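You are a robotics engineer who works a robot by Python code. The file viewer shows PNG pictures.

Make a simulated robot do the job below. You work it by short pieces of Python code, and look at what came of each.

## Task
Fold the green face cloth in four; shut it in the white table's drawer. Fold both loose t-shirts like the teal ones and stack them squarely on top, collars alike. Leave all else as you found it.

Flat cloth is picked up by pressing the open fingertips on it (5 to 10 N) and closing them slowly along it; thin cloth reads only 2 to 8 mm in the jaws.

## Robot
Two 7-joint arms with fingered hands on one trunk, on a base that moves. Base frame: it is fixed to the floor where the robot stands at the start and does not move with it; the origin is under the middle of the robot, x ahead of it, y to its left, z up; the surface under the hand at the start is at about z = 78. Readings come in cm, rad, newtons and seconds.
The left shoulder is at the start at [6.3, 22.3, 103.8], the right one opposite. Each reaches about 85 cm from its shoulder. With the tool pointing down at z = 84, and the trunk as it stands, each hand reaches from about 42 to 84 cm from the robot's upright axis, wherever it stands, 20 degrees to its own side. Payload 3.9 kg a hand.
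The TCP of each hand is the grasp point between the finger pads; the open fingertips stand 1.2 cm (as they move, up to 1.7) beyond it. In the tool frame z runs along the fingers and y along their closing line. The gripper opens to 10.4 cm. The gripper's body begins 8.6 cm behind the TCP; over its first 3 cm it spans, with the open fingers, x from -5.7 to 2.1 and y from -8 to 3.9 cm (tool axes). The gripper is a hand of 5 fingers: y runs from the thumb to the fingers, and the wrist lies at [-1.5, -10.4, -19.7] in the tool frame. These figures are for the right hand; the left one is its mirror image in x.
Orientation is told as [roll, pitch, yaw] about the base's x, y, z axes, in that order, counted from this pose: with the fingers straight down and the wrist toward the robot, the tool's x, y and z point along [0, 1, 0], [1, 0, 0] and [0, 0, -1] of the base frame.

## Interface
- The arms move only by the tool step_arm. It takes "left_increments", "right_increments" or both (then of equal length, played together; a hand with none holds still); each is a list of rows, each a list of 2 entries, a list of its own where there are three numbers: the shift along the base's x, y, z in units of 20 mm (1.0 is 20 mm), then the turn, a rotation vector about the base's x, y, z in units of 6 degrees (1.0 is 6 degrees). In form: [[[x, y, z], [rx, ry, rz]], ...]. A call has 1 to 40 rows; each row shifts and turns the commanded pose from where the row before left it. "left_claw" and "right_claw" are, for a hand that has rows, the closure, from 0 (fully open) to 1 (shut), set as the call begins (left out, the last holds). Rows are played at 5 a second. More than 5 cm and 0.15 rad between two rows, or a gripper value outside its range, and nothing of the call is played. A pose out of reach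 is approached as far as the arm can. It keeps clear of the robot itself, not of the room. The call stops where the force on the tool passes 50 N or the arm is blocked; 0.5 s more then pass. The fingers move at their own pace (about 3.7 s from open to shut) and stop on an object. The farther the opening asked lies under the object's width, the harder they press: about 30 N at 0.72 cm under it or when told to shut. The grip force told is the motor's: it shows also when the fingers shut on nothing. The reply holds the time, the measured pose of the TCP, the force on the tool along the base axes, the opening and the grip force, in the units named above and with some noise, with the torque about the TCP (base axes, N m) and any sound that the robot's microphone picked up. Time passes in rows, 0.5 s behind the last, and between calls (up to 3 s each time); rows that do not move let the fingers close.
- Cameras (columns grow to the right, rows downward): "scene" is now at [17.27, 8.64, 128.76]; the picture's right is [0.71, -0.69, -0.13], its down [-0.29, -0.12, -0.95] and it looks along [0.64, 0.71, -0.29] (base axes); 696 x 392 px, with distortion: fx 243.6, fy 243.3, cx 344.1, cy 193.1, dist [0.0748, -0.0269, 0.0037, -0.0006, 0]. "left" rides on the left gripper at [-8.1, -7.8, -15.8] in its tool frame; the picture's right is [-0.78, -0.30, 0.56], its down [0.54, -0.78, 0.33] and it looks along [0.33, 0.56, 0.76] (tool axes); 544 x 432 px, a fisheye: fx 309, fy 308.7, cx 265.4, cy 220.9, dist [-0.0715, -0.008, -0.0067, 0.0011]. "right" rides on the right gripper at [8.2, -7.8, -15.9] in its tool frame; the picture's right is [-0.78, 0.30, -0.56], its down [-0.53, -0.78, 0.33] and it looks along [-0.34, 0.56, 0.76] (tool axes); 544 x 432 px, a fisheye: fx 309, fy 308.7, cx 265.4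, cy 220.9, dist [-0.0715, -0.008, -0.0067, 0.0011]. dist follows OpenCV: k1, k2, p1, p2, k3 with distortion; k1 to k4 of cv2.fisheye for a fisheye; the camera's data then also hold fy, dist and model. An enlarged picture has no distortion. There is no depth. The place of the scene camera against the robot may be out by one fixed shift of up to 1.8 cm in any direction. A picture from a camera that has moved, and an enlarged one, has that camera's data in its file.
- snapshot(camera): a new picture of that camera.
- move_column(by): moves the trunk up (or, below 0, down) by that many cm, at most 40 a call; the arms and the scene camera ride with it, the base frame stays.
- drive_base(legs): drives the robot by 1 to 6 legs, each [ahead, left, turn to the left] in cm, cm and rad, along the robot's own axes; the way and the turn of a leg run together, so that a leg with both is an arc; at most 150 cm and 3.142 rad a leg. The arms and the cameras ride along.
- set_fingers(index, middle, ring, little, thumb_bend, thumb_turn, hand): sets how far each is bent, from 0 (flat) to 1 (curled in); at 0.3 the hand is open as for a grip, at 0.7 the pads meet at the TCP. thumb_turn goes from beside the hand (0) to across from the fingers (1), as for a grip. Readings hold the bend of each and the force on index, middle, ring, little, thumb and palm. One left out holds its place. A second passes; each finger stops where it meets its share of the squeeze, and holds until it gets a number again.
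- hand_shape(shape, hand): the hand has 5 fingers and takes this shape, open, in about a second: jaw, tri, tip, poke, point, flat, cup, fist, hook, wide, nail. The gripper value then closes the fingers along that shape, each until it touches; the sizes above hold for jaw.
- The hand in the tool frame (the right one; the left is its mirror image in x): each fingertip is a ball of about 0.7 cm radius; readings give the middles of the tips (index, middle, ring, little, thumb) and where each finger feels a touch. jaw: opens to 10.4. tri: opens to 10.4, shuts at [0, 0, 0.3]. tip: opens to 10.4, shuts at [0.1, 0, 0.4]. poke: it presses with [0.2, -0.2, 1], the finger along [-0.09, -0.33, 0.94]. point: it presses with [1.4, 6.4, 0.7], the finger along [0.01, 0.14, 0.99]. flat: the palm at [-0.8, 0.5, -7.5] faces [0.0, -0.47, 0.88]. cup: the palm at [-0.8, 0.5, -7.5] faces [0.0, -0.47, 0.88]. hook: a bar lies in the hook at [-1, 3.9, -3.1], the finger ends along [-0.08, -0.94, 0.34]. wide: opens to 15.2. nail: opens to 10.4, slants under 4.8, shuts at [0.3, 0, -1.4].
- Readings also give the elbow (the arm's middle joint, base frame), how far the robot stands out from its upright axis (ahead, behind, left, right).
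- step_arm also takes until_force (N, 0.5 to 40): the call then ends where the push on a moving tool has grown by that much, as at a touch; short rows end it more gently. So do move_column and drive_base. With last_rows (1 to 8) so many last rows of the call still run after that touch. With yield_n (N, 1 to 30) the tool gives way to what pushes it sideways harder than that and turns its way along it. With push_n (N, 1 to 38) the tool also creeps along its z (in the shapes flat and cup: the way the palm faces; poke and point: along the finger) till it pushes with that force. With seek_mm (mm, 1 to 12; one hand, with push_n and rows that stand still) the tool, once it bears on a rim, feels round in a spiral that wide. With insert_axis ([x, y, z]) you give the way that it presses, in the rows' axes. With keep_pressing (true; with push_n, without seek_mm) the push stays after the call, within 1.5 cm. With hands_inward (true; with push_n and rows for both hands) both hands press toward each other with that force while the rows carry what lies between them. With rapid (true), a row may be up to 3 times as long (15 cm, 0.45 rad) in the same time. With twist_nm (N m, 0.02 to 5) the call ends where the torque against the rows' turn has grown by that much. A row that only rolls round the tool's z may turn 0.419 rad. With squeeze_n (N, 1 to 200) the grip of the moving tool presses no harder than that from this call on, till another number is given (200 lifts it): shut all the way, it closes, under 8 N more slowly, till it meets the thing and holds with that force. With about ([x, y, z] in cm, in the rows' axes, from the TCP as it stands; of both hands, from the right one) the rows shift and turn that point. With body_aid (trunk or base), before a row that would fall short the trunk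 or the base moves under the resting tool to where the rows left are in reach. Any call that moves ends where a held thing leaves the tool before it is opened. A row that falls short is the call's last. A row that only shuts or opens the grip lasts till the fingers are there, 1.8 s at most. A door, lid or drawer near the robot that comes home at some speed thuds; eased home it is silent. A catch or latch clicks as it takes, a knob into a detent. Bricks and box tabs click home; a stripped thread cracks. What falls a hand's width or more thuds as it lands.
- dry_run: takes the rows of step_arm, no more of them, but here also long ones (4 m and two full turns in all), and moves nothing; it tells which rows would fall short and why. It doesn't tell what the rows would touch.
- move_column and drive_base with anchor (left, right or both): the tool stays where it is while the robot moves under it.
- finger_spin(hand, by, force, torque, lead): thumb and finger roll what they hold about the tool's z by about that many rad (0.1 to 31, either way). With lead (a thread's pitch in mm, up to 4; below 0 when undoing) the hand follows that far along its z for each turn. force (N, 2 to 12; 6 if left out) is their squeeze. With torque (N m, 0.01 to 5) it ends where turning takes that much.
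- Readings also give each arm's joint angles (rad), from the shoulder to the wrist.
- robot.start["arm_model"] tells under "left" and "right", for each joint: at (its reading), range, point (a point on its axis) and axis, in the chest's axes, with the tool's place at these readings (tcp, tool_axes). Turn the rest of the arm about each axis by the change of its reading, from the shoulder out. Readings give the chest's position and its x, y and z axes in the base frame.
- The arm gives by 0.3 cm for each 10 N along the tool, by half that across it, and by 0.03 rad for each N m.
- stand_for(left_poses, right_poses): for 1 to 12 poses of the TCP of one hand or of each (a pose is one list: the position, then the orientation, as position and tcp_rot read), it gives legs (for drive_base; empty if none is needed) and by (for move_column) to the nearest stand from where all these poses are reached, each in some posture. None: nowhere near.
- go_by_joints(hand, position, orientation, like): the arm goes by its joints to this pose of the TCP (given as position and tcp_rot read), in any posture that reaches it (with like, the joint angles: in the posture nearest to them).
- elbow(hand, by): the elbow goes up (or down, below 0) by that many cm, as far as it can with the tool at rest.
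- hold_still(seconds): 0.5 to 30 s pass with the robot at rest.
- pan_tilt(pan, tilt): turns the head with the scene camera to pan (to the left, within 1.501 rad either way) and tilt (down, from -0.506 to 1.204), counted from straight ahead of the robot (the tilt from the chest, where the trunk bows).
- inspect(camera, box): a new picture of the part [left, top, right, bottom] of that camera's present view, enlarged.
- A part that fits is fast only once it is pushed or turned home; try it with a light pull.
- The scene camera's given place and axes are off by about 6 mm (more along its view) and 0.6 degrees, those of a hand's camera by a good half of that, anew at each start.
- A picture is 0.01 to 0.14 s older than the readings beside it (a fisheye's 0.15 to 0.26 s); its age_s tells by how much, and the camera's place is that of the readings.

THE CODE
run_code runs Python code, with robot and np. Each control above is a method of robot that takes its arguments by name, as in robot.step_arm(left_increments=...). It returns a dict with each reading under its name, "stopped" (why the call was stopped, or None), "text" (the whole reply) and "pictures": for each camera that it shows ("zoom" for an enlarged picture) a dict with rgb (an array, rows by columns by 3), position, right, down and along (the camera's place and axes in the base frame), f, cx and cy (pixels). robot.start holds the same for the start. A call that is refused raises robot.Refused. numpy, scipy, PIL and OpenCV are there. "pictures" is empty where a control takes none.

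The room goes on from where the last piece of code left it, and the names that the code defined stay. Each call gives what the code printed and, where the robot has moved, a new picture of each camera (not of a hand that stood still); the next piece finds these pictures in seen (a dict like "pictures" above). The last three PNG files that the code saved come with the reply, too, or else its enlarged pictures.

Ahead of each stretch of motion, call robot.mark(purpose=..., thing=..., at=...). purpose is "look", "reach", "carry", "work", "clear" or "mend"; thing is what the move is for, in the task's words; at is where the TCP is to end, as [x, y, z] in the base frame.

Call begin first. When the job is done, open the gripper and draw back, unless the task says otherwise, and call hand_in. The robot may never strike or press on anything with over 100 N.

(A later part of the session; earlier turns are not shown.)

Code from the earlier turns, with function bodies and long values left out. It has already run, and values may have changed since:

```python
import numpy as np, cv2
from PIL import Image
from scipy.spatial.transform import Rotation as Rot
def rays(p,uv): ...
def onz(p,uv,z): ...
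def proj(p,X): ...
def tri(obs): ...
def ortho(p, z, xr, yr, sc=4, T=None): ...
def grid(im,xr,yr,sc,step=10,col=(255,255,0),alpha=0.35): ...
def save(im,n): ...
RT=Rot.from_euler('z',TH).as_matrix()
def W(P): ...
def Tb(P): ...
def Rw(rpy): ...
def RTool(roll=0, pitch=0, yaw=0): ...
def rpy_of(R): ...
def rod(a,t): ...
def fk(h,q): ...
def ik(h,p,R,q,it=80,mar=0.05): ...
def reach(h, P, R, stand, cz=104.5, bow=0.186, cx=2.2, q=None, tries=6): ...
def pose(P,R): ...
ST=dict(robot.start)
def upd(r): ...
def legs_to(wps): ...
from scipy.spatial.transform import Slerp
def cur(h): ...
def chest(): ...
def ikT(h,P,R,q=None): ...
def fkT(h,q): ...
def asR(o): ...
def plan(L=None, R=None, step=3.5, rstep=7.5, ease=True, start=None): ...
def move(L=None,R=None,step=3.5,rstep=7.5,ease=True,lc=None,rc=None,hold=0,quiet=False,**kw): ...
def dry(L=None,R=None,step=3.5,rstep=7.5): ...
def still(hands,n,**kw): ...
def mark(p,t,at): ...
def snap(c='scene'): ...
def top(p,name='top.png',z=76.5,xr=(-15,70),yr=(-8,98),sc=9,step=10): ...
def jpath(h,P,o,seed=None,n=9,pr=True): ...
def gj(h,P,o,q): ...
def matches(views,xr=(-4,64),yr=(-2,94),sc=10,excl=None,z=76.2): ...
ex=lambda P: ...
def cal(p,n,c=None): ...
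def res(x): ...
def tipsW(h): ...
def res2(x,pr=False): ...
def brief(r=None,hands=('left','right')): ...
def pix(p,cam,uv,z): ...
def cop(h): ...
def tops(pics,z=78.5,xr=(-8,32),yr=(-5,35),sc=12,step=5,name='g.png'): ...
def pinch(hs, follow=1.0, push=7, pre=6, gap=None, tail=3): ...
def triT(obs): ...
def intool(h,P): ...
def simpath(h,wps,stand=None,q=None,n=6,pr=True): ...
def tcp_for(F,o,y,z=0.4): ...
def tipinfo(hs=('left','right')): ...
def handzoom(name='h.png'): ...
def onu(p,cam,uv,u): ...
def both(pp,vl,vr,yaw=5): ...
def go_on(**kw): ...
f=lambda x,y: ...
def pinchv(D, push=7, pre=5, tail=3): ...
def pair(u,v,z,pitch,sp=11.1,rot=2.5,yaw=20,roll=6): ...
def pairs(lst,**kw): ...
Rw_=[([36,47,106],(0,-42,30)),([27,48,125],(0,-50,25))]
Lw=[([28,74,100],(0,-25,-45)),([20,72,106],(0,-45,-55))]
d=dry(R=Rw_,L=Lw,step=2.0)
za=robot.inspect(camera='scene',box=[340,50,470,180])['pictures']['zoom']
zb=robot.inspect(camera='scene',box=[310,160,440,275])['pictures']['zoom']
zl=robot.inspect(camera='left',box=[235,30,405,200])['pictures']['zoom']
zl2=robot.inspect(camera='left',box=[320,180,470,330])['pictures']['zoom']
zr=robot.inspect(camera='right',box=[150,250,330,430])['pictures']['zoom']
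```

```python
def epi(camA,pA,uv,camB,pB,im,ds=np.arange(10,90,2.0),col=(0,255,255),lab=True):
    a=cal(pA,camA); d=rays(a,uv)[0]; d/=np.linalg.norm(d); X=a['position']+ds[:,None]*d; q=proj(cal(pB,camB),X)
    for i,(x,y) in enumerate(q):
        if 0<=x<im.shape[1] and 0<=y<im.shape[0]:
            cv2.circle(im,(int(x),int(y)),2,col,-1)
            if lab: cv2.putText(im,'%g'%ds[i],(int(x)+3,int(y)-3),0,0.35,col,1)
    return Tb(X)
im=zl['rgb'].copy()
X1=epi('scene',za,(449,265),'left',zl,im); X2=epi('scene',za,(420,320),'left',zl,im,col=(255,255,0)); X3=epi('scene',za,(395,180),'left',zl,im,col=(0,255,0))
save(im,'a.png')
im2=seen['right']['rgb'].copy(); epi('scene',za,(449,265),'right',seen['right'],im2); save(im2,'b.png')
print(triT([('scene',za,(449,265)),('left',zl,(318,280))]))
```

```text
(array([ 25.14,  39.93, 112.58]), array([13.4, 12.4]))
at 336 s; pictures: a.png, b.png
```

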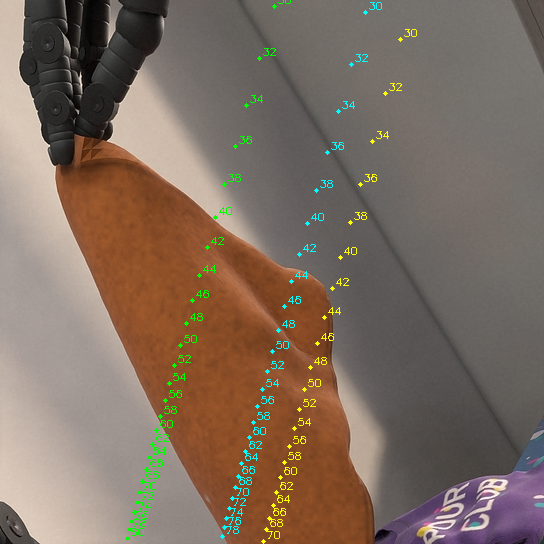

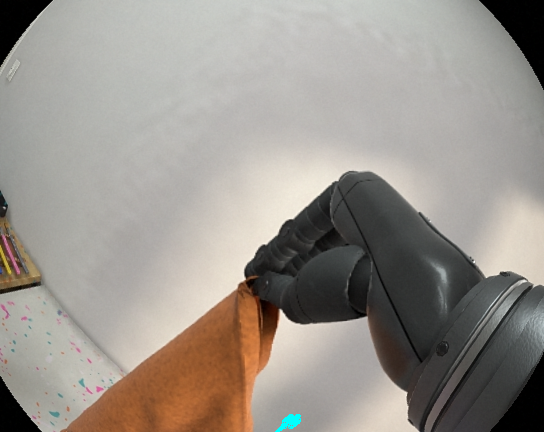

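```python
print(X1[16:20])
def simfree(h,wps,cz,bow,q,stand=(-24,54.6,0),n=8):
    b=W([stand[0],stand[1],0]); Rb=RT@Rot.from_euler('z',stand[2],degrees=True).as_matrix()
    Rc=Rb@Rot.from_euler('y',bow).as_matrix(); c=b+Rb@np.array([2.0,0,cz]); p0=None; em=0
    for P,o in wps:
        P=np.array(P,float); Rm=asR(o)
        if p0 is None: p0,Ra=P,Rm
        sl=Slerp([0,1],Rot.from_matrix([Ra,Rm]))
        for s in np.linspace(0,1,n+1)[1:]:
            q,e=ik(h,Rc.T@(W(p0+(P-p0)*s)-c),Rc.T@sl(s).as_matrix(),q,it=40); em=max(em,e)
        p0,Ra=P,Rm
    return q,em,Tb(Rc@fk(h,q)[2][3]+c)
q0=np.array(ST['right_joint angles'])
for cz,bow in ((113.1,0.078),(125,0.0)):
  for yaw in (125,145):
    for pitch in (-50,-25):
        for P in ([18,52,124],[18,62,124],[10,58,124]):
            q,e,el=simfree('right',[([27,48,125],(0,-50,25)),(P,(0,pitch,yaw))],cz,bow,q0)
            print(cz,yaw,pitch,P,round(e,1),q,el.round(0))
```

```text
[[ 24.35  40.66 113.8 ]
 [ 25.98  39.95 112.89]
 [ 27.61  39.24 111.97]
 [ 29.23  38.53 111.05]]
113.1 125 -50 [18, 52, 124] 0.0 [ 1.33  0.02 -0.12  1.31  2.1  -1.84 -0.55] [ 14.  32. 105.]
113.1 125 -50 [18, 62, 124] 0.0 [ 1.37 -0.14 -0.23  1.22  1.98 -1.71 -0.65] [ 14.  37. 106.]
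113.1 125 -50 [10, 58, 124] 0.0 [ 1.22 -0.09 -0.18  1.65  2.02 -1.66 -0.37] [ 12.  36. 101.]
113.1 125 -25 [18, 52, 124] 0.0 [ 1.59  0.12 -0.41  1.22  2.09 -1.96 -0.63] [ 15.  29. 113.]
113.1 125 -25 [18, 62, 124] 0.0 [ 1.62 -0.13 -0.36  1.09  1.86 -1.92 -0.66] [ 14.  37. 114.]
113.1 125 -25 [10, 58, 124] 0.0 [ 1.49 -0.08 -0.3   1.53  1.95 -1.89 -0.33] [ 14.  35. 109.]
113.1 145 -50 [18, 52, 124] 0.0 [ 1.54  0.09 -0.56  0.96  2.58 -1.96 -0.86] [ 15.  30. 111.]
113.1 145 -50 [18, 62, 124] 0.0 [ 1.58 -0.18 -0.42  0.75  2.3  -1.96 -0.92] [ 14.  39. 113.]
113.1 145 -50 [10, 58, 124] 0.0 [ 1.31 -0.19 -0.22  1.35  2.23 -1.86 -0.52] [ 13.  39. 104.]
113.1 145 -25 [18, 52, 124] 0.2 [ 1.96  0.24 -1.27  0.93  2.81 -1.96 -1.22] [ 12.  26. 123.]
113.1 145 -25 [18, 62, 124] 0.0 [ 1.95 -0.07 -1.12  0.67  2.62 -1.96 -1.19] [ 13.  36. 123.]
113.1 145 -25 [10, 58, 124] 0.0 [ 1.59 -0.07 -0.48  1.28  2.24 -1.96 -0.63] [ 15.  35. 113.]
125 125 -50 [18, 52, 124] 0.0 [ 1.03  0.26 -0.43  1.44  2.28 -1.69 -0.86] [ 10.  25. 110.]
125 125 -50 [18, 62, 124] 0.0 [ 1.08  0.08 -0.55  1.35  2.17 -1.55 -0.9 ] [ 12.  30. 111.]
125 125 -50 [10, 58, 124] 0.0 [ 0.92  0.21 -0.5   1.77  2.19 -1.45 -0.71] [  9.  26. 107.]
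125 125 -25 [18, 52, 124] 0.0 [ 1.24  0.27 -0.56  1.46  2.09 -1.82 -0.78] [ 13.  24. 116.]
125 125 -25 [18, 62, 124] 0.0 [ 1.3   0.06 -0.65  1.35  1.97 -1.7  -0.79] [ 14.  31. 118.]
125 125 -25 [10, 58, 124] 0.0 [ 1.18  0.19 -0.59  1.76  2.03 -1.64 -0.55] [ 12.  27. 114.]
125 145 -50 [18, 52, 124] 0.0 [ 1.21  0.17 -0.64  1.11  2.5  -1.96 -1.04] [ 13.  28. 115.]
125 145 -50 [18, 62, 124] 0.0 [ 1.25 -0.09 -0.6   0.94  2.3  -1.91 -1.08] [ 13.  36. 116.]
125 145 -50 [10, 58, 124] 0.0 [ 1.04  0.07 -0.57  1.48  2.36 -1.74 -0.85] [ 11.  31. 110.]
125 145 -25 [18, 52, 124] 0.0 [ 1.43  0.24 -0.85  1.21  2.37 -1.96 -1.11] [ 14.  26. 122.]
125 145 -25 [18, 62, 124] 0.0 [ 1.42 -0.06 -0.73  1.01  2.12 -1.96 -1.09] [ 14.  36. 122.]
125 145 -25 [10, 58, 124] 0.0 [ 1.26  0.08 -0.67  1.52  2.2  -1.84 -0.8 ] [ 14.  31. 116.]
at 336 s; pictures: none, as the robot has not moved
```

```python
Rw_=[([20,51,125],(0,-50,80)),([14,54,124.5],(0,-50,140))]
Lw=[([20,76,108],(0,-35,-60)),([21,76,112],(-10,-20,-65))]
d=dry(R=Rw_,L=Lw,step=2.0,rstep=5.5)
mark('work','orange t-shirt',[14,54,124.5])
if 'every row' in d['text']:
    r=move(R=Rw_,L=Lw,step=2.0,rstep=5.5,lc=0.4)
    r=upd(robot.hold_still(seconds=1.0))
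tipinfo(['right'])
```

```text
22 rows: every row is in reach
left fingertips at the last pose, as now bent (base frame): [[99.4, 103.1, 112.9], [100.8, 104.0, 112.7], [102.1, 105.0, 112.8], [103.4, 106.2, 113.7], [96.1, 108.4, 110.6]]
right fingertips at the last pose, as now bent (base frame): [[95.0, 82.6, 124.4], [96.0, 84.3, 124.3], [97.0, 85.5, 124.4], [98.5, 86.3, 125.3], [95.8, 83.2, 124.2]]
L [ 20.99  76.02 112.02] [-10. -20. -65.] F [ 0.   0.1 -0.4] gap 6.28 grip 0.0 ff [0.0, 0.0, 0.1, 0.0, 0.0, 0.0] q [ 1.53  1.13 -0.97  1.73  2.22 -1.25 -0.45]
R [ 13.99  54.05 124.42] [ -0. -50. 140.] F [ 0.5 -1.3 -1.4] gap 0.0 grip 30.4 ff [0.0, 0.0, 0.1, 0.0, 0.0, 0.1] q [ 1.46  0.1  -0.48  1.15  2.49 -1.81 -0.76]
   base [-24.01  54.63] 0.0 chest 113.09 0.079 t 340.9
right tips [[0.68, -0.03, 0.33], [-1.35, 0.51, 0.55], [-0.39, -0.04, 0.1]] thumb-idx/mid [1.09 1.19]
at 342 s; pictures: scene, right, left
```

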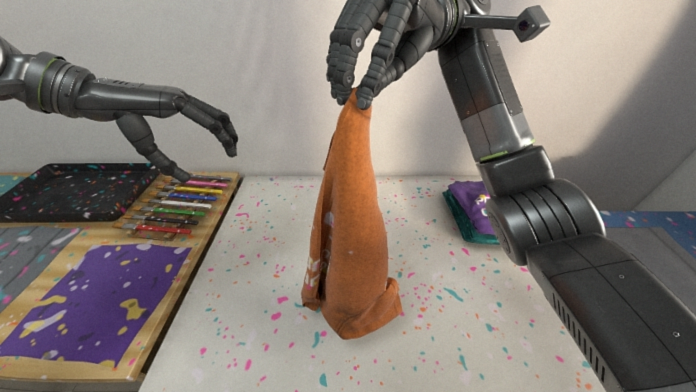

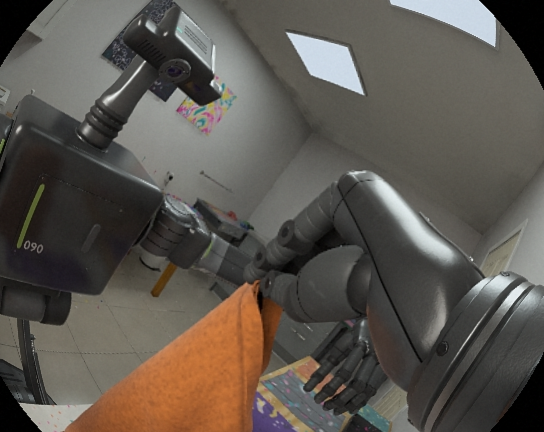

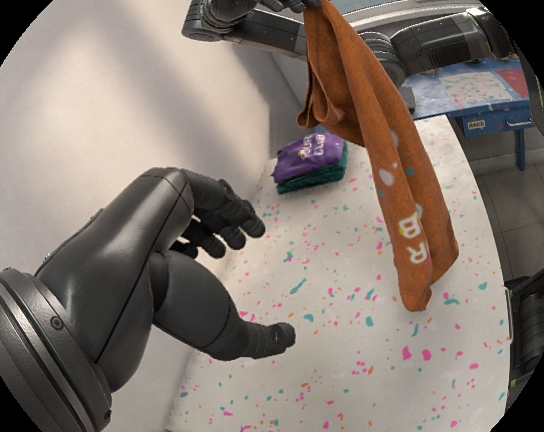

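```python
zl=robot.inspect(camera='left',box=[270,0,430,170])['pictures']['zoom']
zl2=robot.inspect(camera='left',box=[285,70,375,160])['pictures']['zoom']
za=robot.inspect(camera='scene',box=[290,80,410,260])['pictures']['zoom']
zr=robot.inspect(camera='right',box=[170,250,350,430])['pictures']['zoom']
save(np.hstack([zl['rgb'],zl2['rgb']]),'a.png'); save(za['rgb'],'b.png'); save(zr['rgb'],'c.png')
```

```text
at 343 s; pictures: a.png, b.png, c.png
```

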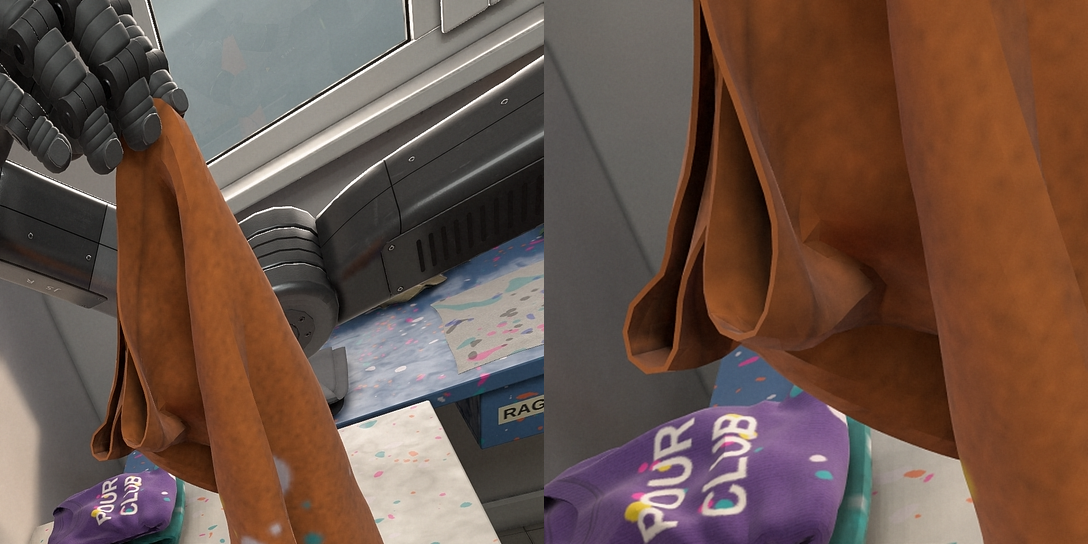

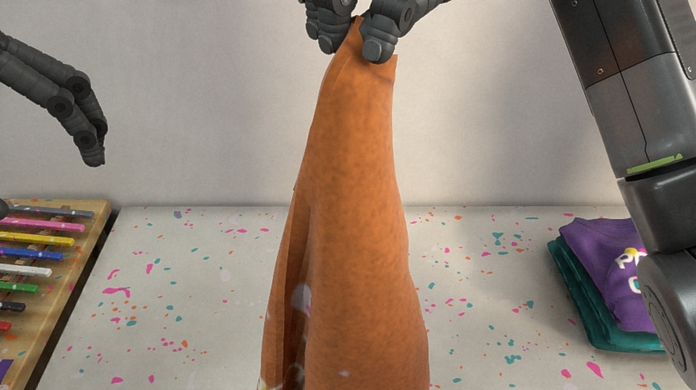

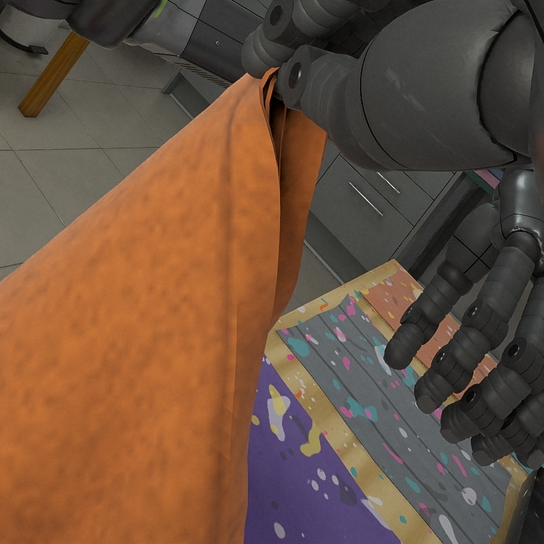

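```python
zlB=zl2
c=cal(zl2,'left'); print('cam',Tb(c['position']))
for nm,uv in (('A',(100,368)),('B',(197,338))):
    d=rays(c,uv)[0]; d/=np.linalg.norm(d); print(nm,Tb(c['position']+np.array([30,33,36,39])[:,None]*d))
Lw=[([22,68,116],(-55,0,-10))]
d=dry(L=Lw,step=2.2)
mark('reach','orange t-shirt',[22,68,116])
if 'every row' in d['text']: r=move(L=Lw,step=2.2,lc=0.6)
p=snap('left'); cc=proj(cal(p,'left'),W([21.7,56,113]))[0]; print(cc)
zl=robot.inspect(camera='left',box=[int(cc[0])-70,int(cc[1])-80,int(cc[0])+70,int(cc[1])+60])['pictures']['zoom']
```

```text
cam [ 10.46  85.8  125.18]
A [[ 20.38  59.98 113.54]
 [ 21.37  57.4  112.38]
 [ 22.37  54.82 111.22]
 [ 23.36  52.24 110.05]]
B [[ 18.54  59.5  113.21]
 [ 19.34  56.87 112.01]
 [ 20.15  54.24 110.81]
 [ 20.96  51.61 109.62]]
10 rows: every row is in reach
left fingertips at the last pose, as now bent (base frame): [[104.5, 97.8, 116.3], [104.5, 98.8, 114.9], [104.4, 100.1, 113.8], [104.6, 102.0, 113.2], [96.8, 98.0, 115.9]]
L [ 22.07  67.98 116.01] [-55.   0. -10.] F [ 0.1  0.4 -0.3] gap 4.2 grip 0.1 ff [0.1, 0.0, 0.0, 0.1, 0.0, 0.0] q [ 1.69  1.14 -1.17  1.95  1.93 -0.89  0.99]
   base [-24.01  54.63] 0.0 chest 113.19 0.078 t 345.6
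[362.88 261.51]
at 346 s; pictures: scene, left, 427_zoom.png
```

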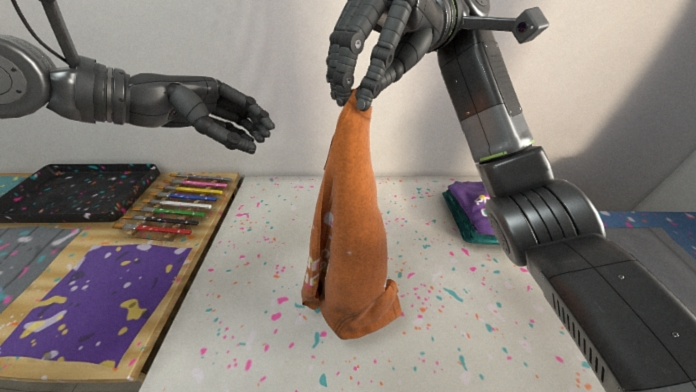

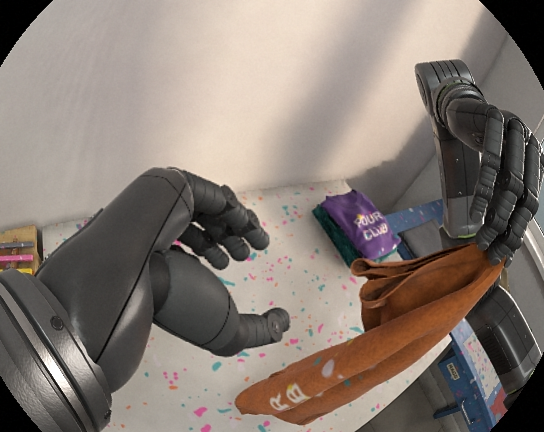

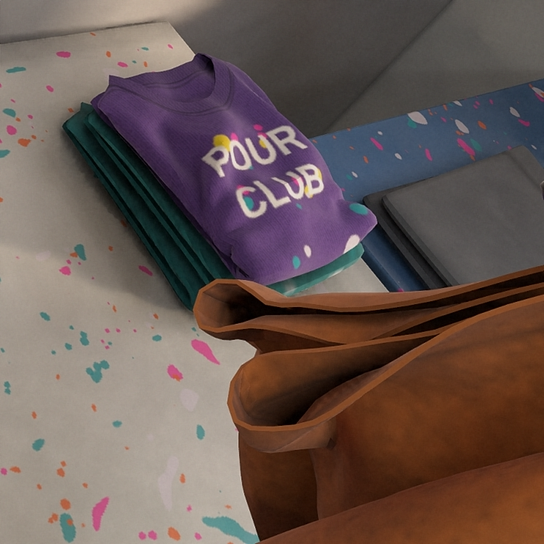

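```python
print('cam',Tb(cal(zl,'left')['position']))
for nm,a,b in (('A tip',(95,368),(195,315)),('A outer',(82,325),(215,283)),('A inner',(126,366),(215,335)),('A neck',(118,275),(275,295)),('B tip',(200,338),(232,415)),('B far',(163,300),(245,362)),('B near',(224,315),(280,433))):
    print(nm,triT([('left',zlB,a),('left',zl,b)]))
# hem curves: match by epipolar lines
def curve_match(camA,pA,ptsA,camB,pB,polyB):
    a=cal(pA,camA); b=cal(pB,camB); polyB=np.array(polyB,float)
    t=np.linspace(0,len(polyB)-1,300); C=np.stack([np.interp(t,np.arange(len(polyB)),polyB[:,k]) for k in(0,1)],1); out=[]
    for uv in ptsA:
        d=rays(a,uv)[0]; d/=np.linalg.norm(d); ds=np.arange(10,70,0.05); X=a['position']+ds[:,None]*d; q=proj(b,X)
        D=np.linalg.norm(q[:,None]-C[None],axis=2).min(1); i=D.argmin(); out.append(np.r_[Tb(X[i]),D[i]])
    return np.array(out)
print('A outer hem',curve_match('left',zlB,[(120,270),(138,200),(150,120),(152,20)],'left',zl,[(215,283),(245,282),(285,297),(400,293),(480,281),(544,268)]))
print('B far hem',curve_match('left',zlB,[(163,280),(162,230),(168,150),(174,80)],'left',zl,[(245,362),(270,353),(400,336),(440,327),(544,290)]))
print('B near hem',curve_match('left',zlB,[(228,290),(230,230),(212,165),(185,90)],'left',zl,[(280,433),(320,420),(385,375),(440,335),(500,310)]))
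print('right tcp',cur('right')[0])
```

```text
cam [ 15.87  77.4  131.88]
A tip (array([ 21.54,  57.3 , 112.36]), array([1.2, 1. ]))
A outer (array([ 21.89,  56.44, 112.98]), array([8.8, 7. ]))
A inner (array([ 21.01,  56.7 , 111.92]), array([3.3, 2.6]))
A neck (array([ 21.01,  55.05, 113.22]), array([2.1, 1.7]))
B tip (array([ 18.68,  58.82, 112.88]), array([0.6, 0.4]))
B far (array([ 19.53,  57.78, 113.41]), array([6.7, 5.4]))
B near (array([ 18.02,  58.02, 112.94]), array([15.7, 12.6]))
A outer hem [[ 20.94  54.88 113.26   0.2 ]
 [ 20.12  54.33 114.35   0.42]
 [ 19.25  54.22 115.77   0.24]
 [ 18.44  54.32 117.56   0.61]]
B far hem [[ 19.55  56.77 113.44   0.67]
 [ 19.13  56.86 114.47   0.6 ]
 [ 18.5   56.55 115.79   0.44]
 [ 18.01  56.11 116.83   0.11]]
B near hem [[ 17.91  58.52 113.48   9.81]
 [ 17.5   58.33 114.5    0.1 ]
 [ 17.49  57.86 115.62   0.22]
 [ 17.53  57.55 116.98   0.14]]
right tcp [ 14.02  54.   124.41]
at 346 s; pictures: none, as the robot has not moved
```

```python
oA=(-35,0,-50); Rt=RT.T@RTool(*oA); yA,zA=Rt[:,1],Rt[:,2]; print(yA,zA)
G=np.array([20.3,55.9,113.2])
def tcpA(depth): return G+depth*zA+2.05*yA-0.3*zA
Lw=[(tcpA(-6)+[0,1.5,0],oA),(tcpA(-1.8),oA)]
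d=dry(L=Lw+[(tcpA(2.2),oA)],step=2)
mark('reach','orange t-shirt',tcpA(2.2))
if 'every row' in d['text']: r=move(L=Lw,step=2,lc=0.74)
print(Tb(tipsW('left')))
zl=robot.inspect(camera='left',box=[190,190,390,390])['pictures']['zoom']
```

```text
[ 0.64 -0.77  0.  ] [-0.44 -0.37 -0.82]
12 rows: every row is in reach
left fingertips at the last pose, as now bent (base frame): [[104.1, 81.8, 111.7], [105.1, 82.9, 110.7], [106.0, 84.0, 110.0], [107.5, 85.5, 110.2], [100.0, 85.7, 111.4]]
L [ 22.48  55.01 114.92] [-35.   0. -50.] F [ 0.3 -0.1  0. ] gap 2.69 grip 0.0 ff [0.0, 0.0, 0.1, 0.1, 0.1, 0.1] q [ 1.77  0.54 -1.18  1.48  2.06 -1.28  0.36]
   base [-24.01  54.63] 0.0 chest 112.89 0.081 t 348.3
[[ 23.22  53.01 114.83]
 [ 24.39  53.81 113.98]
 [ 25.52  54.69 113.27]
 [ 27.21  56.03 113.47]
 [ 20.87  56.6  114.68]]
at 348 s; pictures: scene, left, 431_zoom.png
```

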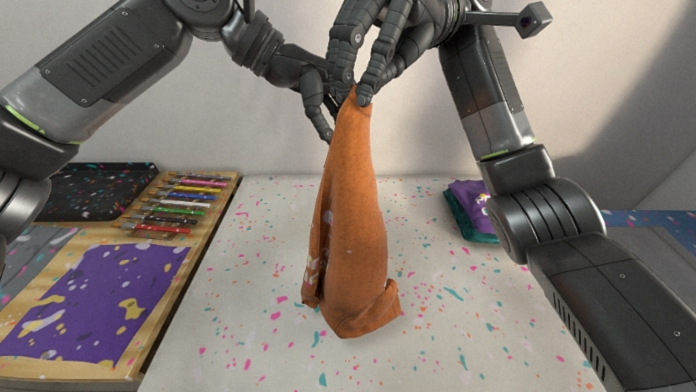

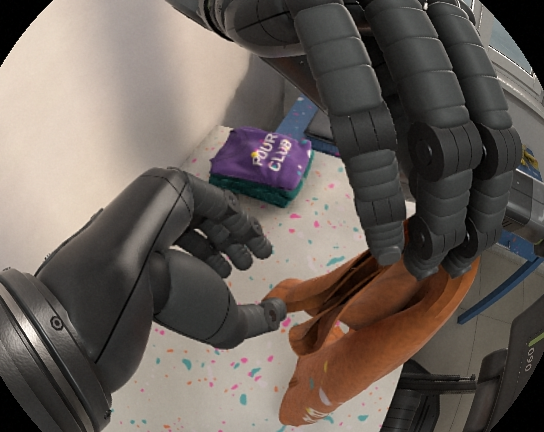

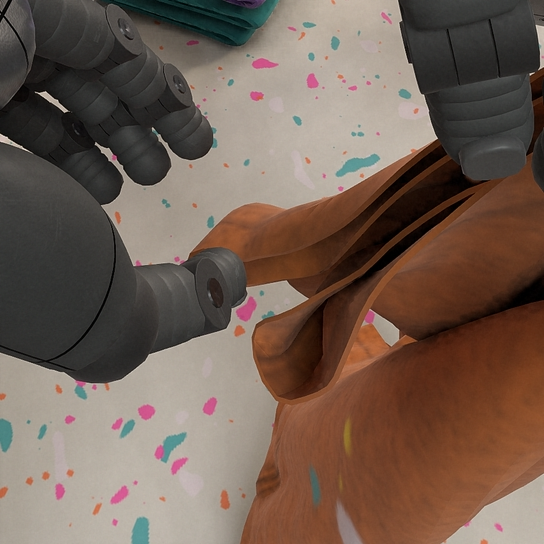

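```python
c=cal(zl,'left'); print(Tb(c['position'])); im=zl['rgb'].copy()
for dep in (-1.5,0,1,2.2):
    X=W(G+dep*zA); uv=proj(c,X)[0]; rad=0.7*c['f']/((X-c['position'])@c['along']); cv2.circle(im,(int(uv[0]),int(uv[1])),int(rad),(0,255,255),1); cv2.putText(im,str(dep),(int(uv[0]),int(uv[1])),0,0.4,(0,255,255),1)
for P in ([21.54,57.3,112.36],[21.01,56.7,111.92],[21.0,55.05,113.22],[20.12,54.33,114.35],[18.68,58.82,112.88],[19.55,56.77,113.44],[19.13,56.86,114.47]):
    uv=proj(c,W(P))[0]; cv2.circle(im,(int(uv[0]),int(uv[1])),3,(255,0,0),-1)
save(im,'a.png')
print('A inner hem',curve_match('left',zlB,[(126,366),(135,320),(150,265),(158,215)],'left',zl,[(215,290),(248,285),(322,274),(345,255),(385,210),(440,165)]))
print('A outer hem',curve_match('left',zlB,[(120,270),(138,200),(150,120)],'left',zl,[(200,250),(245,260),(290,250),(330,235),(385,185),(435,152)]))
print('B far hem',curve_match('left',zlB,[(165,305),(163,280),(162,230),(168,150)],'left',zl,[(254,335),(262,322),(290,312),(330,290),(380,255),(420,218)]))
```

```text
[ 19.17  62.46 132.56]
A inner hem [[ 21.29  56.14 111.64   1.54]
 [ 20.68  56.09 112.56   0.23]
 [ 19.92  56.   113.55   0.55]
 [ 19.35  55.98 114.47   0.51]]
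A outer hem [[ 20.7   55.59 113.54   0.49]
 [ 19.77  55.46 114.74   0.19]
 [ 18.96  55.29 116.08   0.73]]
B far hem [[ 19.61  57.12 113.06   0.36]
 [ 19.49  56.95 113.52   0.66]
 [ 19.12  56.9  114.48   0.59]
 [ 18.5   56.55 115.79   0.79]]
at 348 s; pictures: a.png
```

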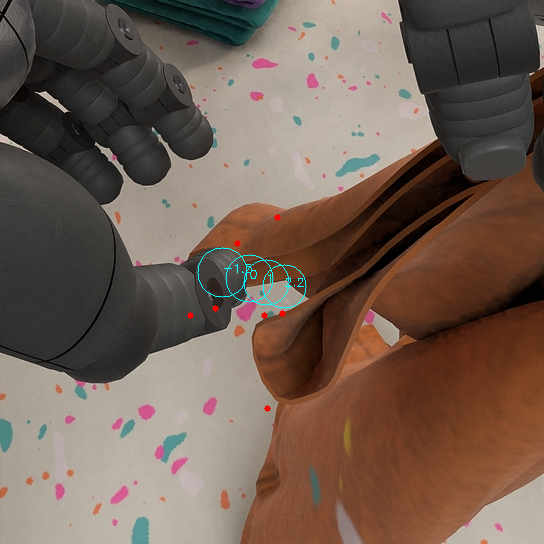

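```python
def tcpT(T): return np.array(T,float)+2.05*yA-0.3*zA
r=move(L=[(tcpT([20.8,57.7,114.2]),oA),(tcpT([20.45,57.6,112.2]),oA)],step=0.8,ease=False)
print(Tb(tipsW('left')))
zl=robot.inspect(camera='left',box=[190,190,390,390])['pictures']['zoom']
zs=robot.inspect(camera='scene',box=[290,90,390,200])['pictures']['zoom']
```

```text
L [ 21.91  56.15 112.44] [-35.  -0. -50.] F [0.1 0.2 0.1] gap 2.69 grip 0.0 ff [0.0, 0.0, 0.0, 0.0, 0.0, 0.1] q [ 1.72  0.6  -1.19  1.55  2.05 -1.24  0.34]
   base [-24.01  54.63] 0.0 chest 113.02 0.08 t 349.8
[[ 22.64  54.13 112.36]
 [ 23.83  54.93 111.52]
 [ 24.97  55.8  110.81]
 [ 26.66  57.13 111.02]
 [ 20.32  57.74 112.18]]
at 350 s; pictures: scene, left, 434_zoom.png, 435_zoom.png
```

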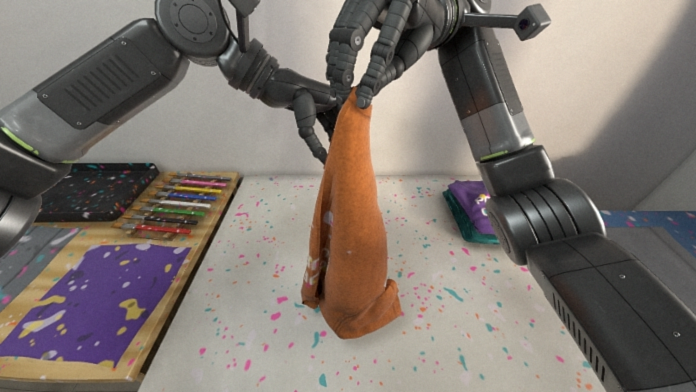

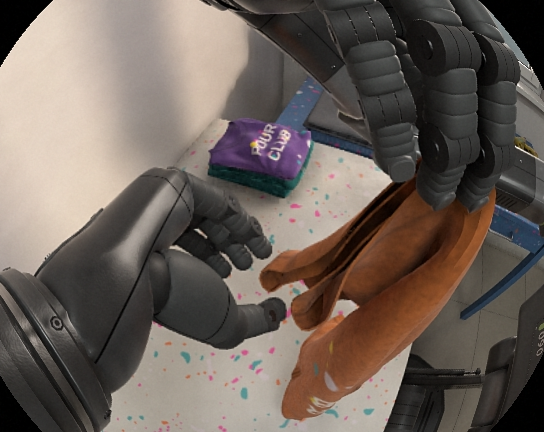

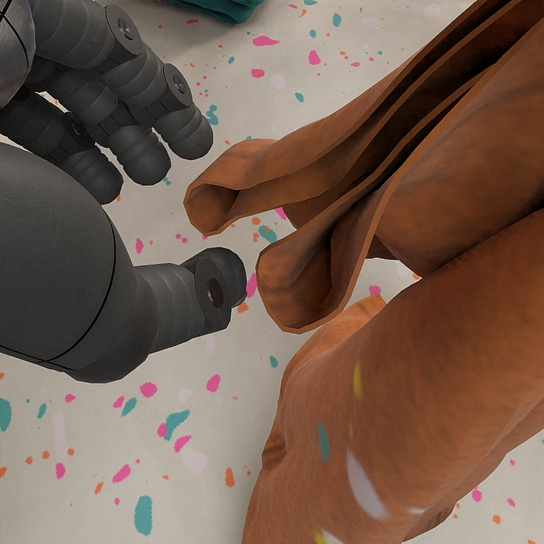

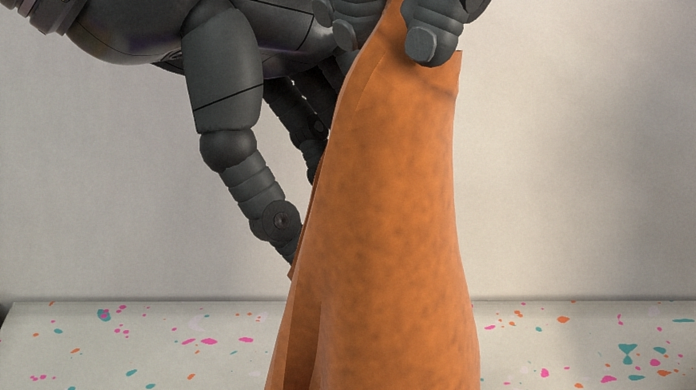

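```python
import inspect as _i
ps=snap('scene'); pl=snap('left')
zl=robot.inspect(camera='left',box=[190,190,390,390])['pictures']['zoom']
save(ps['rgb'],'s.png'); save(pl['rgb'],'l.png'); save(zl['rgb'],'zl.png')
print(cur('left'),cur('right'))
```

```text
(array([ 21.91,  56.15, 112.44]), array([[ 0.51,  0.79, -0.35],
       [ 0.65, -0.62, -0.45],
       [-0.57,  0.  , -0.82]])) (array([ 14.03,  53.95, 124.42]), array([[-0.47, -0.56, -0.68],
       [-0.88,  0.3 ,  0.37],
       [-0.  ,  0.77, -0.64]]))
at 350 s; pictures: s.png, l.png, zl.png
```

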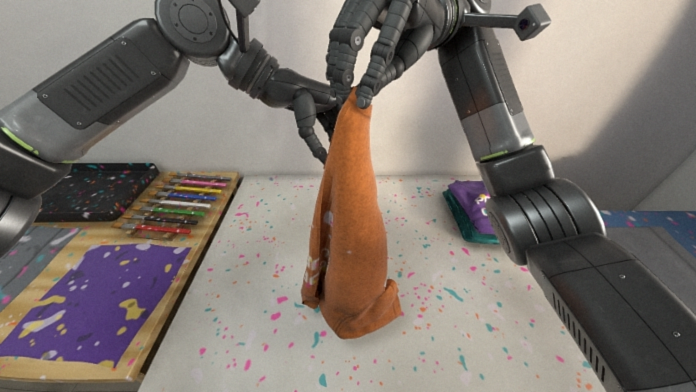

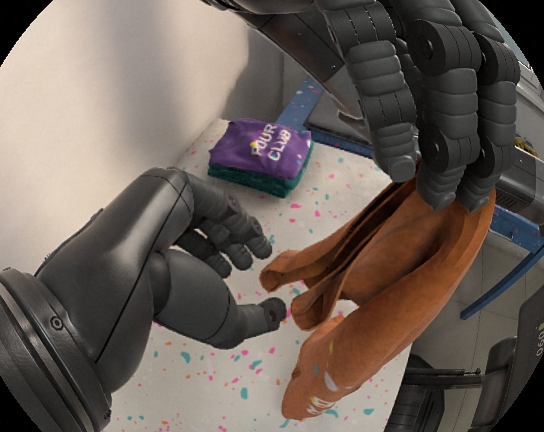

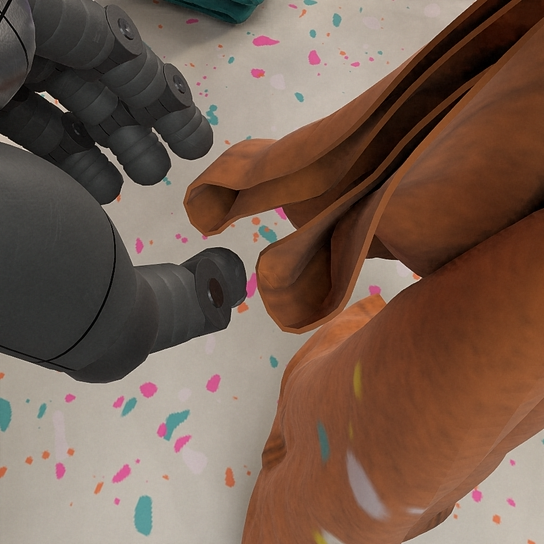

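```python
P=tcpT([19.75,56.5,111.3]); print(P)
d=dry(L=[(P,oA)],step=0.6)
mark('reach','orange t-shirt hem corner',P)
r=move(L=[(P,oA)],step=0.5,hold=1)
pl=snap('left'); zl=robot.inspect(camera='left',box=[190,190,390,390])['pictures']['zoom']
pr=snap('right')
save(zl['rgb'],'zl.png'); save(pr['rgb'],'r.png')
```

```text
[ 21.2   55.04 111.55]
4 rows: every row is in reach
left fingertips at the last pose, as now bent (base frame): [[103.7, 83.8, 111.6], [104.6, 84.9, 110.6], [105.6, 86.0, 109.9], [107.0, 87.5, 110.1], [100.7, 86.8, 111.3]]
L [ 21.17  55.11 111.53] [-35.   0. -50.] F [-0.2  0.1  0.1] gap 2.69 grip 0.1 ff [0.1, 0.1, 0.0, 0.0, 0.1, 0.0] q [ 1.71  0.59 -1.2   1.6   2.03 -1.21  0.37]
   base [-24.01  54.63] 0.0 chest 113.02 0.08 t 351.7
at 352 s; pictures: scene, left, zl.png, r.png
```

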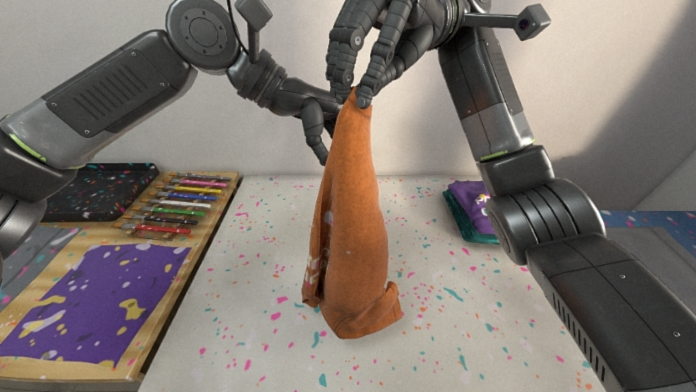

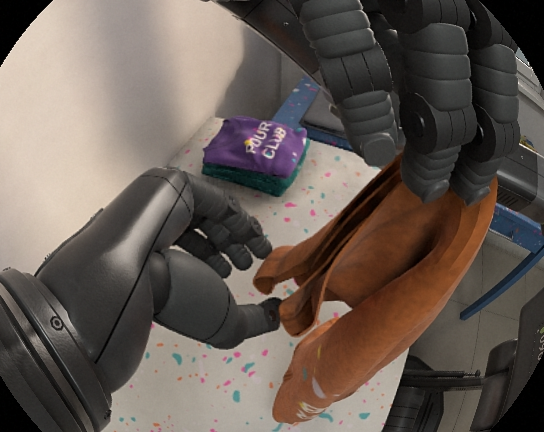

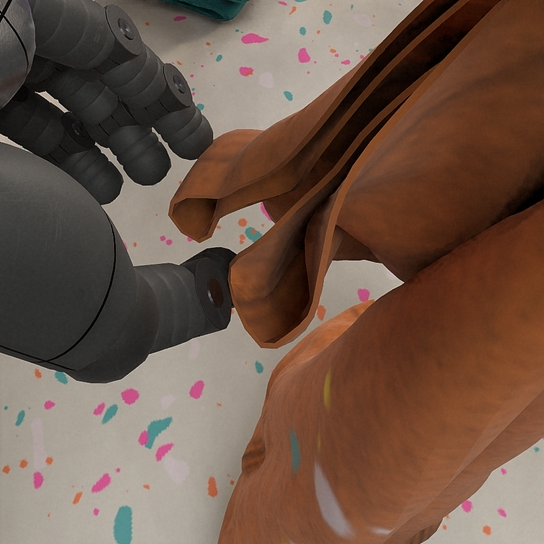

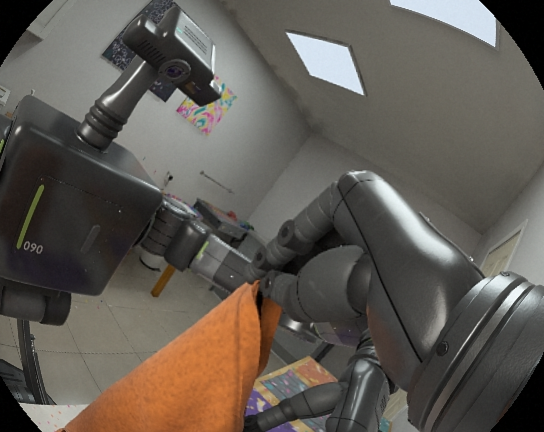

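```python
tipinfo(['left'])
from PIL import ImageDraw
c=cal(zl,'left')
P0,R0=cur('left')
im=Image.fromarray(zl['rgb']).resize((1088,1088)); dr=ImageDraw.Draw(im)
def pj(c,Pt): return np.array(proj(c,W(Pt))).ravel()[:2]
for nm,t in [('c',(0,0,0.3)),('i',(-0.6,0.7,0.4)),('m',(1.1,0.7,0.4)),('r',(2.7,0.8,0)),('t',(0,-0.8,0.3))]:
    try:
        uv=pj(c,P0+R0@np.array(t))*2; dr.ellipse([uv[0]-4,uv[1]-4,uv[0]+4,uv[1]+4],fill='cyan'); dr.text((uv[0]+6,uv[1]),nm,fill='cyan')
    except Exception as e: print(e)
im.save('a.png')
```

```text
left tips [[-0.55, 2.01, 0.49], [1.09, 2.16, 0.37], [-0.02, -2.25, 0.32]] thumb-idx/mid [4.3  4.55]
at 352 s; pictures: a.png
```

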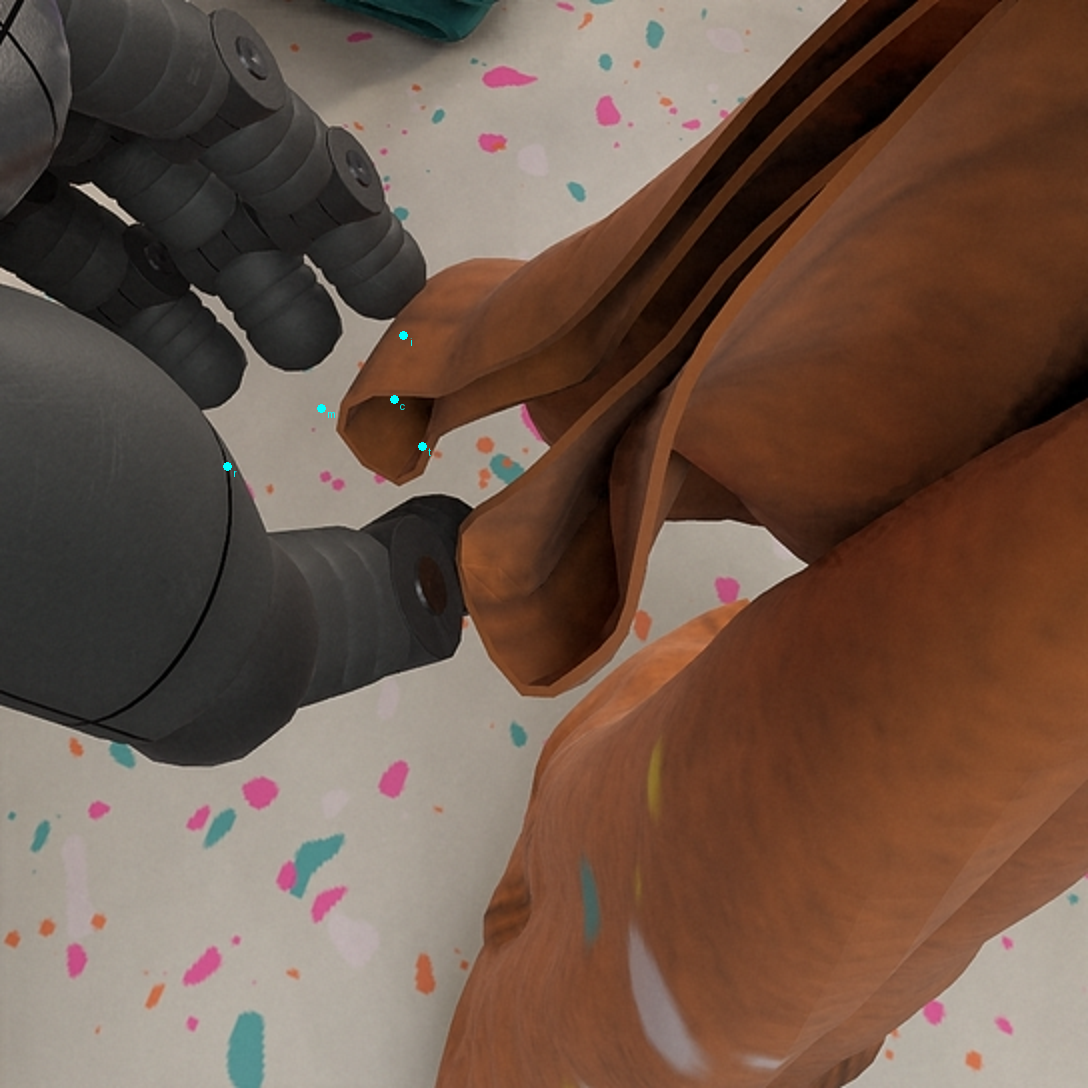

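```python
P0,R0=cur('left')
P=P0+R0@np.array([-1.1,0.25,0.9]); print(P)
mark('reach','orange t-shirt hem corner',P)
r=move(L=[(P,oA)],step=0.5,hold=1)
zl=robot.inspect(camera='left',box=[190,190,390,390])['pictures']['zoom']
def overlay(z,h,name):
    c=cal(z,h); P0,R0=cur(h); s=1 if h=='left' else -1
    im=Image.fromarray(z['rgb']).resize((z['rgb'].shape[1]*2,z['rgb'].shape[0]*2)); dr=ImageDraw.Draw(im)
    for nm,t in [('c',(0,0,0.3)),('i',(-0.6*s,0.7,0.4)),('m',(1.1*s,0.7,0.4)),('t',(0,-0.8,0.3))]:
        uv=pj(c,P0+R0@np.array(t))*2; dr.ellipse([uv[0]-4,uv[1]-4,uv[0]+4,uv[1]+4],fill='cyan'); dr.text((uv[0]+6,uv[1]),nm,fill='cyan')
    im.save(name)
overlay(zl,'left','a.png')
```

```text
[ 19.96  54.66 112.16]
L [ 19.99  54.71 112.24] [-36.  -0. -50.] F [ 0.3 -0.1 -0.1] gap 2.69 grip 0.0 ff [0.0, 0.0, 0.0, 0.0, 0.1, 0.1] q [ 1.71  0.6  -1.19  1.63  2.03 -1.2   0.41]
   base [-24.01  54.63] 0.0 chest 113.02 0.08 t 353.4
at 353 s; pictures: scene, left, a.png
```

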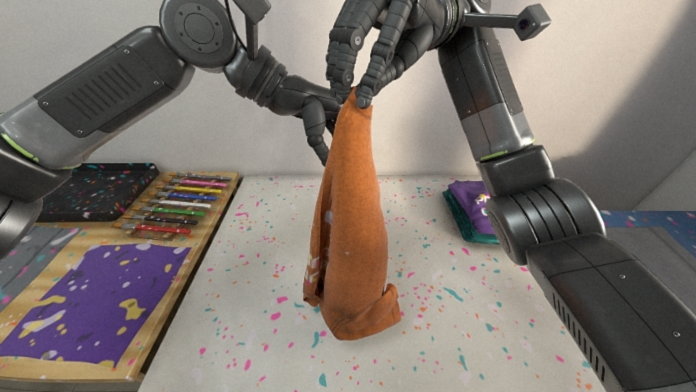

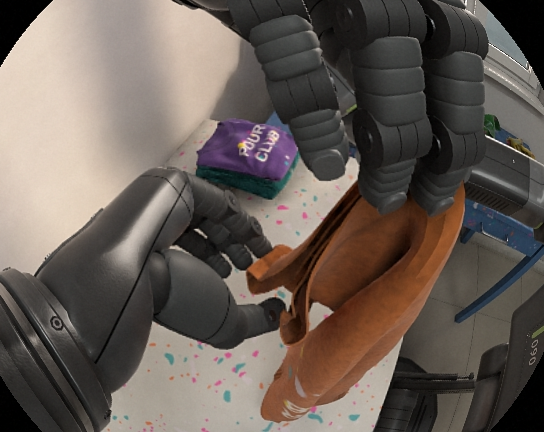

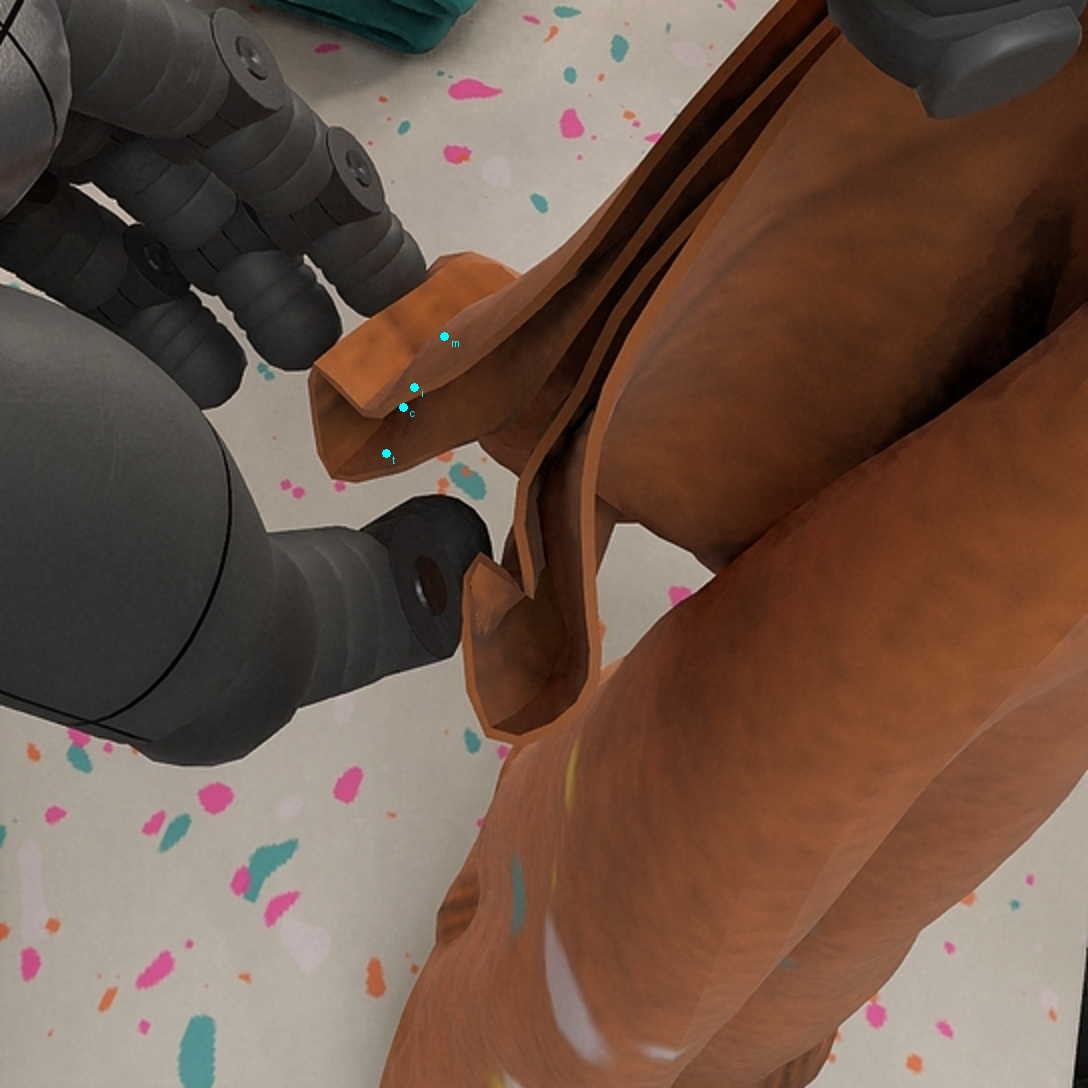

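```python
R0=np.array([[0,1,0],[1,0,0],[0,0,-1]],float).T
import types,dis
used=set()
for n_,o_ in list(globals().items()):
    if isinstance(o_,types.FunctionType):
        def walk(co):
            for ins in dis.get_instructions(co):
                if ins.opname=='LOAD_GLOBAL': used.add(ins.argval)
            for k_ in co.co_consts:
                if isinstance(k_,types.CodeType): walk(k_)
        walk(o_.__code__)
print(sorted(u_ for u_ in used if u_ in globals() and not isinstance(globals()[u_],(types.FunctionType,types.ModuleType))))
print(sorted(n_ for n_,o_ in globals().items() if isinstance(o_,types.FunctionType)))
def curT(h):
    p_,R_=cur(h); return p_,RT.T@R_
def overlay(z,h,name):
    c=cal(z,h); p_,R_=curT(h); s=1 if h=='left' else -1
    im=Image.fromarray(z['rgb']).resize((z['rgb'].shape[1]*2,z['rgb'].shape[0]*2)); dr=ImageDraw.Draw(im)
    for nm,t in [('c',(0,0,0.3)),('i',(-0.6*s,0.7,0.4)),('m',(1.1*s,0.7,0.4)),('t',(0,-0.8,0.3))]:
        uv=pj(c,p_+R_@np.array(t))*2; dr.ellipse([uv[0]-4,uv[1]-4,uv[0]+4,uv[1]+4],fill='cyan'); dr.text((uv[0]+6,uv[1]),nm,fill='cyan')
    im.save(name)
print(curT('left')); brief()
zl=robot.inspect(camera='left',box=[190,190,390,390])['pictures']['zoom']
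overlay(zl,'left','a.png')
```

```text
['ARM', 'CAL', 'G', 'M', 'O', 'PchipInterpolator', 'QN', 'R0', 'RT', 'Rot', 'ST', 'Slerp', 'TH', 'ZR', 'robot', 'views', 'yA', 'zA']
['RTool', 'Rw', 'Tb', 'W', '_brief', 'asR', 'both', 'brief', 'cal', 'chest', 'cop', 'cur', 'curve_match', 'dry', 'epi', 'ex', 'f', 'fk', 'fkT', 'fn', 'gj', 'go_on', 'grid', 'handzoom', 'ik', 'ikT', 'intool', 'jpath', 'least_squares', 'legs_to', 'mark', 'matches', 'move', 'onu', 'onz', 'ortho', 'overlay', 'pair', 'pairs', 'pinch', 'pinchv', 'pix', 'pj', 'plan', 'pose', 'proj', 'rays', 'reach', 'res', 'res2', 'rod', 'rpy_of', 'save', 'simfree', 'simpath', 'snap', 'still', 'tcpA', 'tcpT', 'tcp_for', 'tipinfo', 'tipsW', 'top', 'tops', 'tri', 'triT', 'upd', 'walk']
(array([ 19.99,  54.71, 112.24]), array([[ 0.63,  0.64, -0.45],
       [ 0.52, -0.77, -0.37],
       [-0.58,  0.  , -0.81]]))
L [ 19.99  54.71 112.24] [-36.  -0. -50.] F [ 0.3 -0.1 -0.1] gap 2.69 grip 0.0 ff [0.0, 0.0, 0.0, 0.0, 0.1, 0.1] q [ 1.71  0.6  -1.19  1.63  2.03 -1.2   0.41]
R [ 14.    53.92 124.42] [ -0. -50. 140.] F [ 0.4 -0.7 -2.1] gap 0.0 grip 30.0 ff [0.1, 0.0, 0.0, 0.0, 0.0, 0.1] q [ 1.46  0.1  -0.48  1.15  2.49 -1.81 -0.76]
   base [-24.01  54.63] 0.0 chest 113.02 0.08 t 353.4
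at 353 s; pictures: a.png
```

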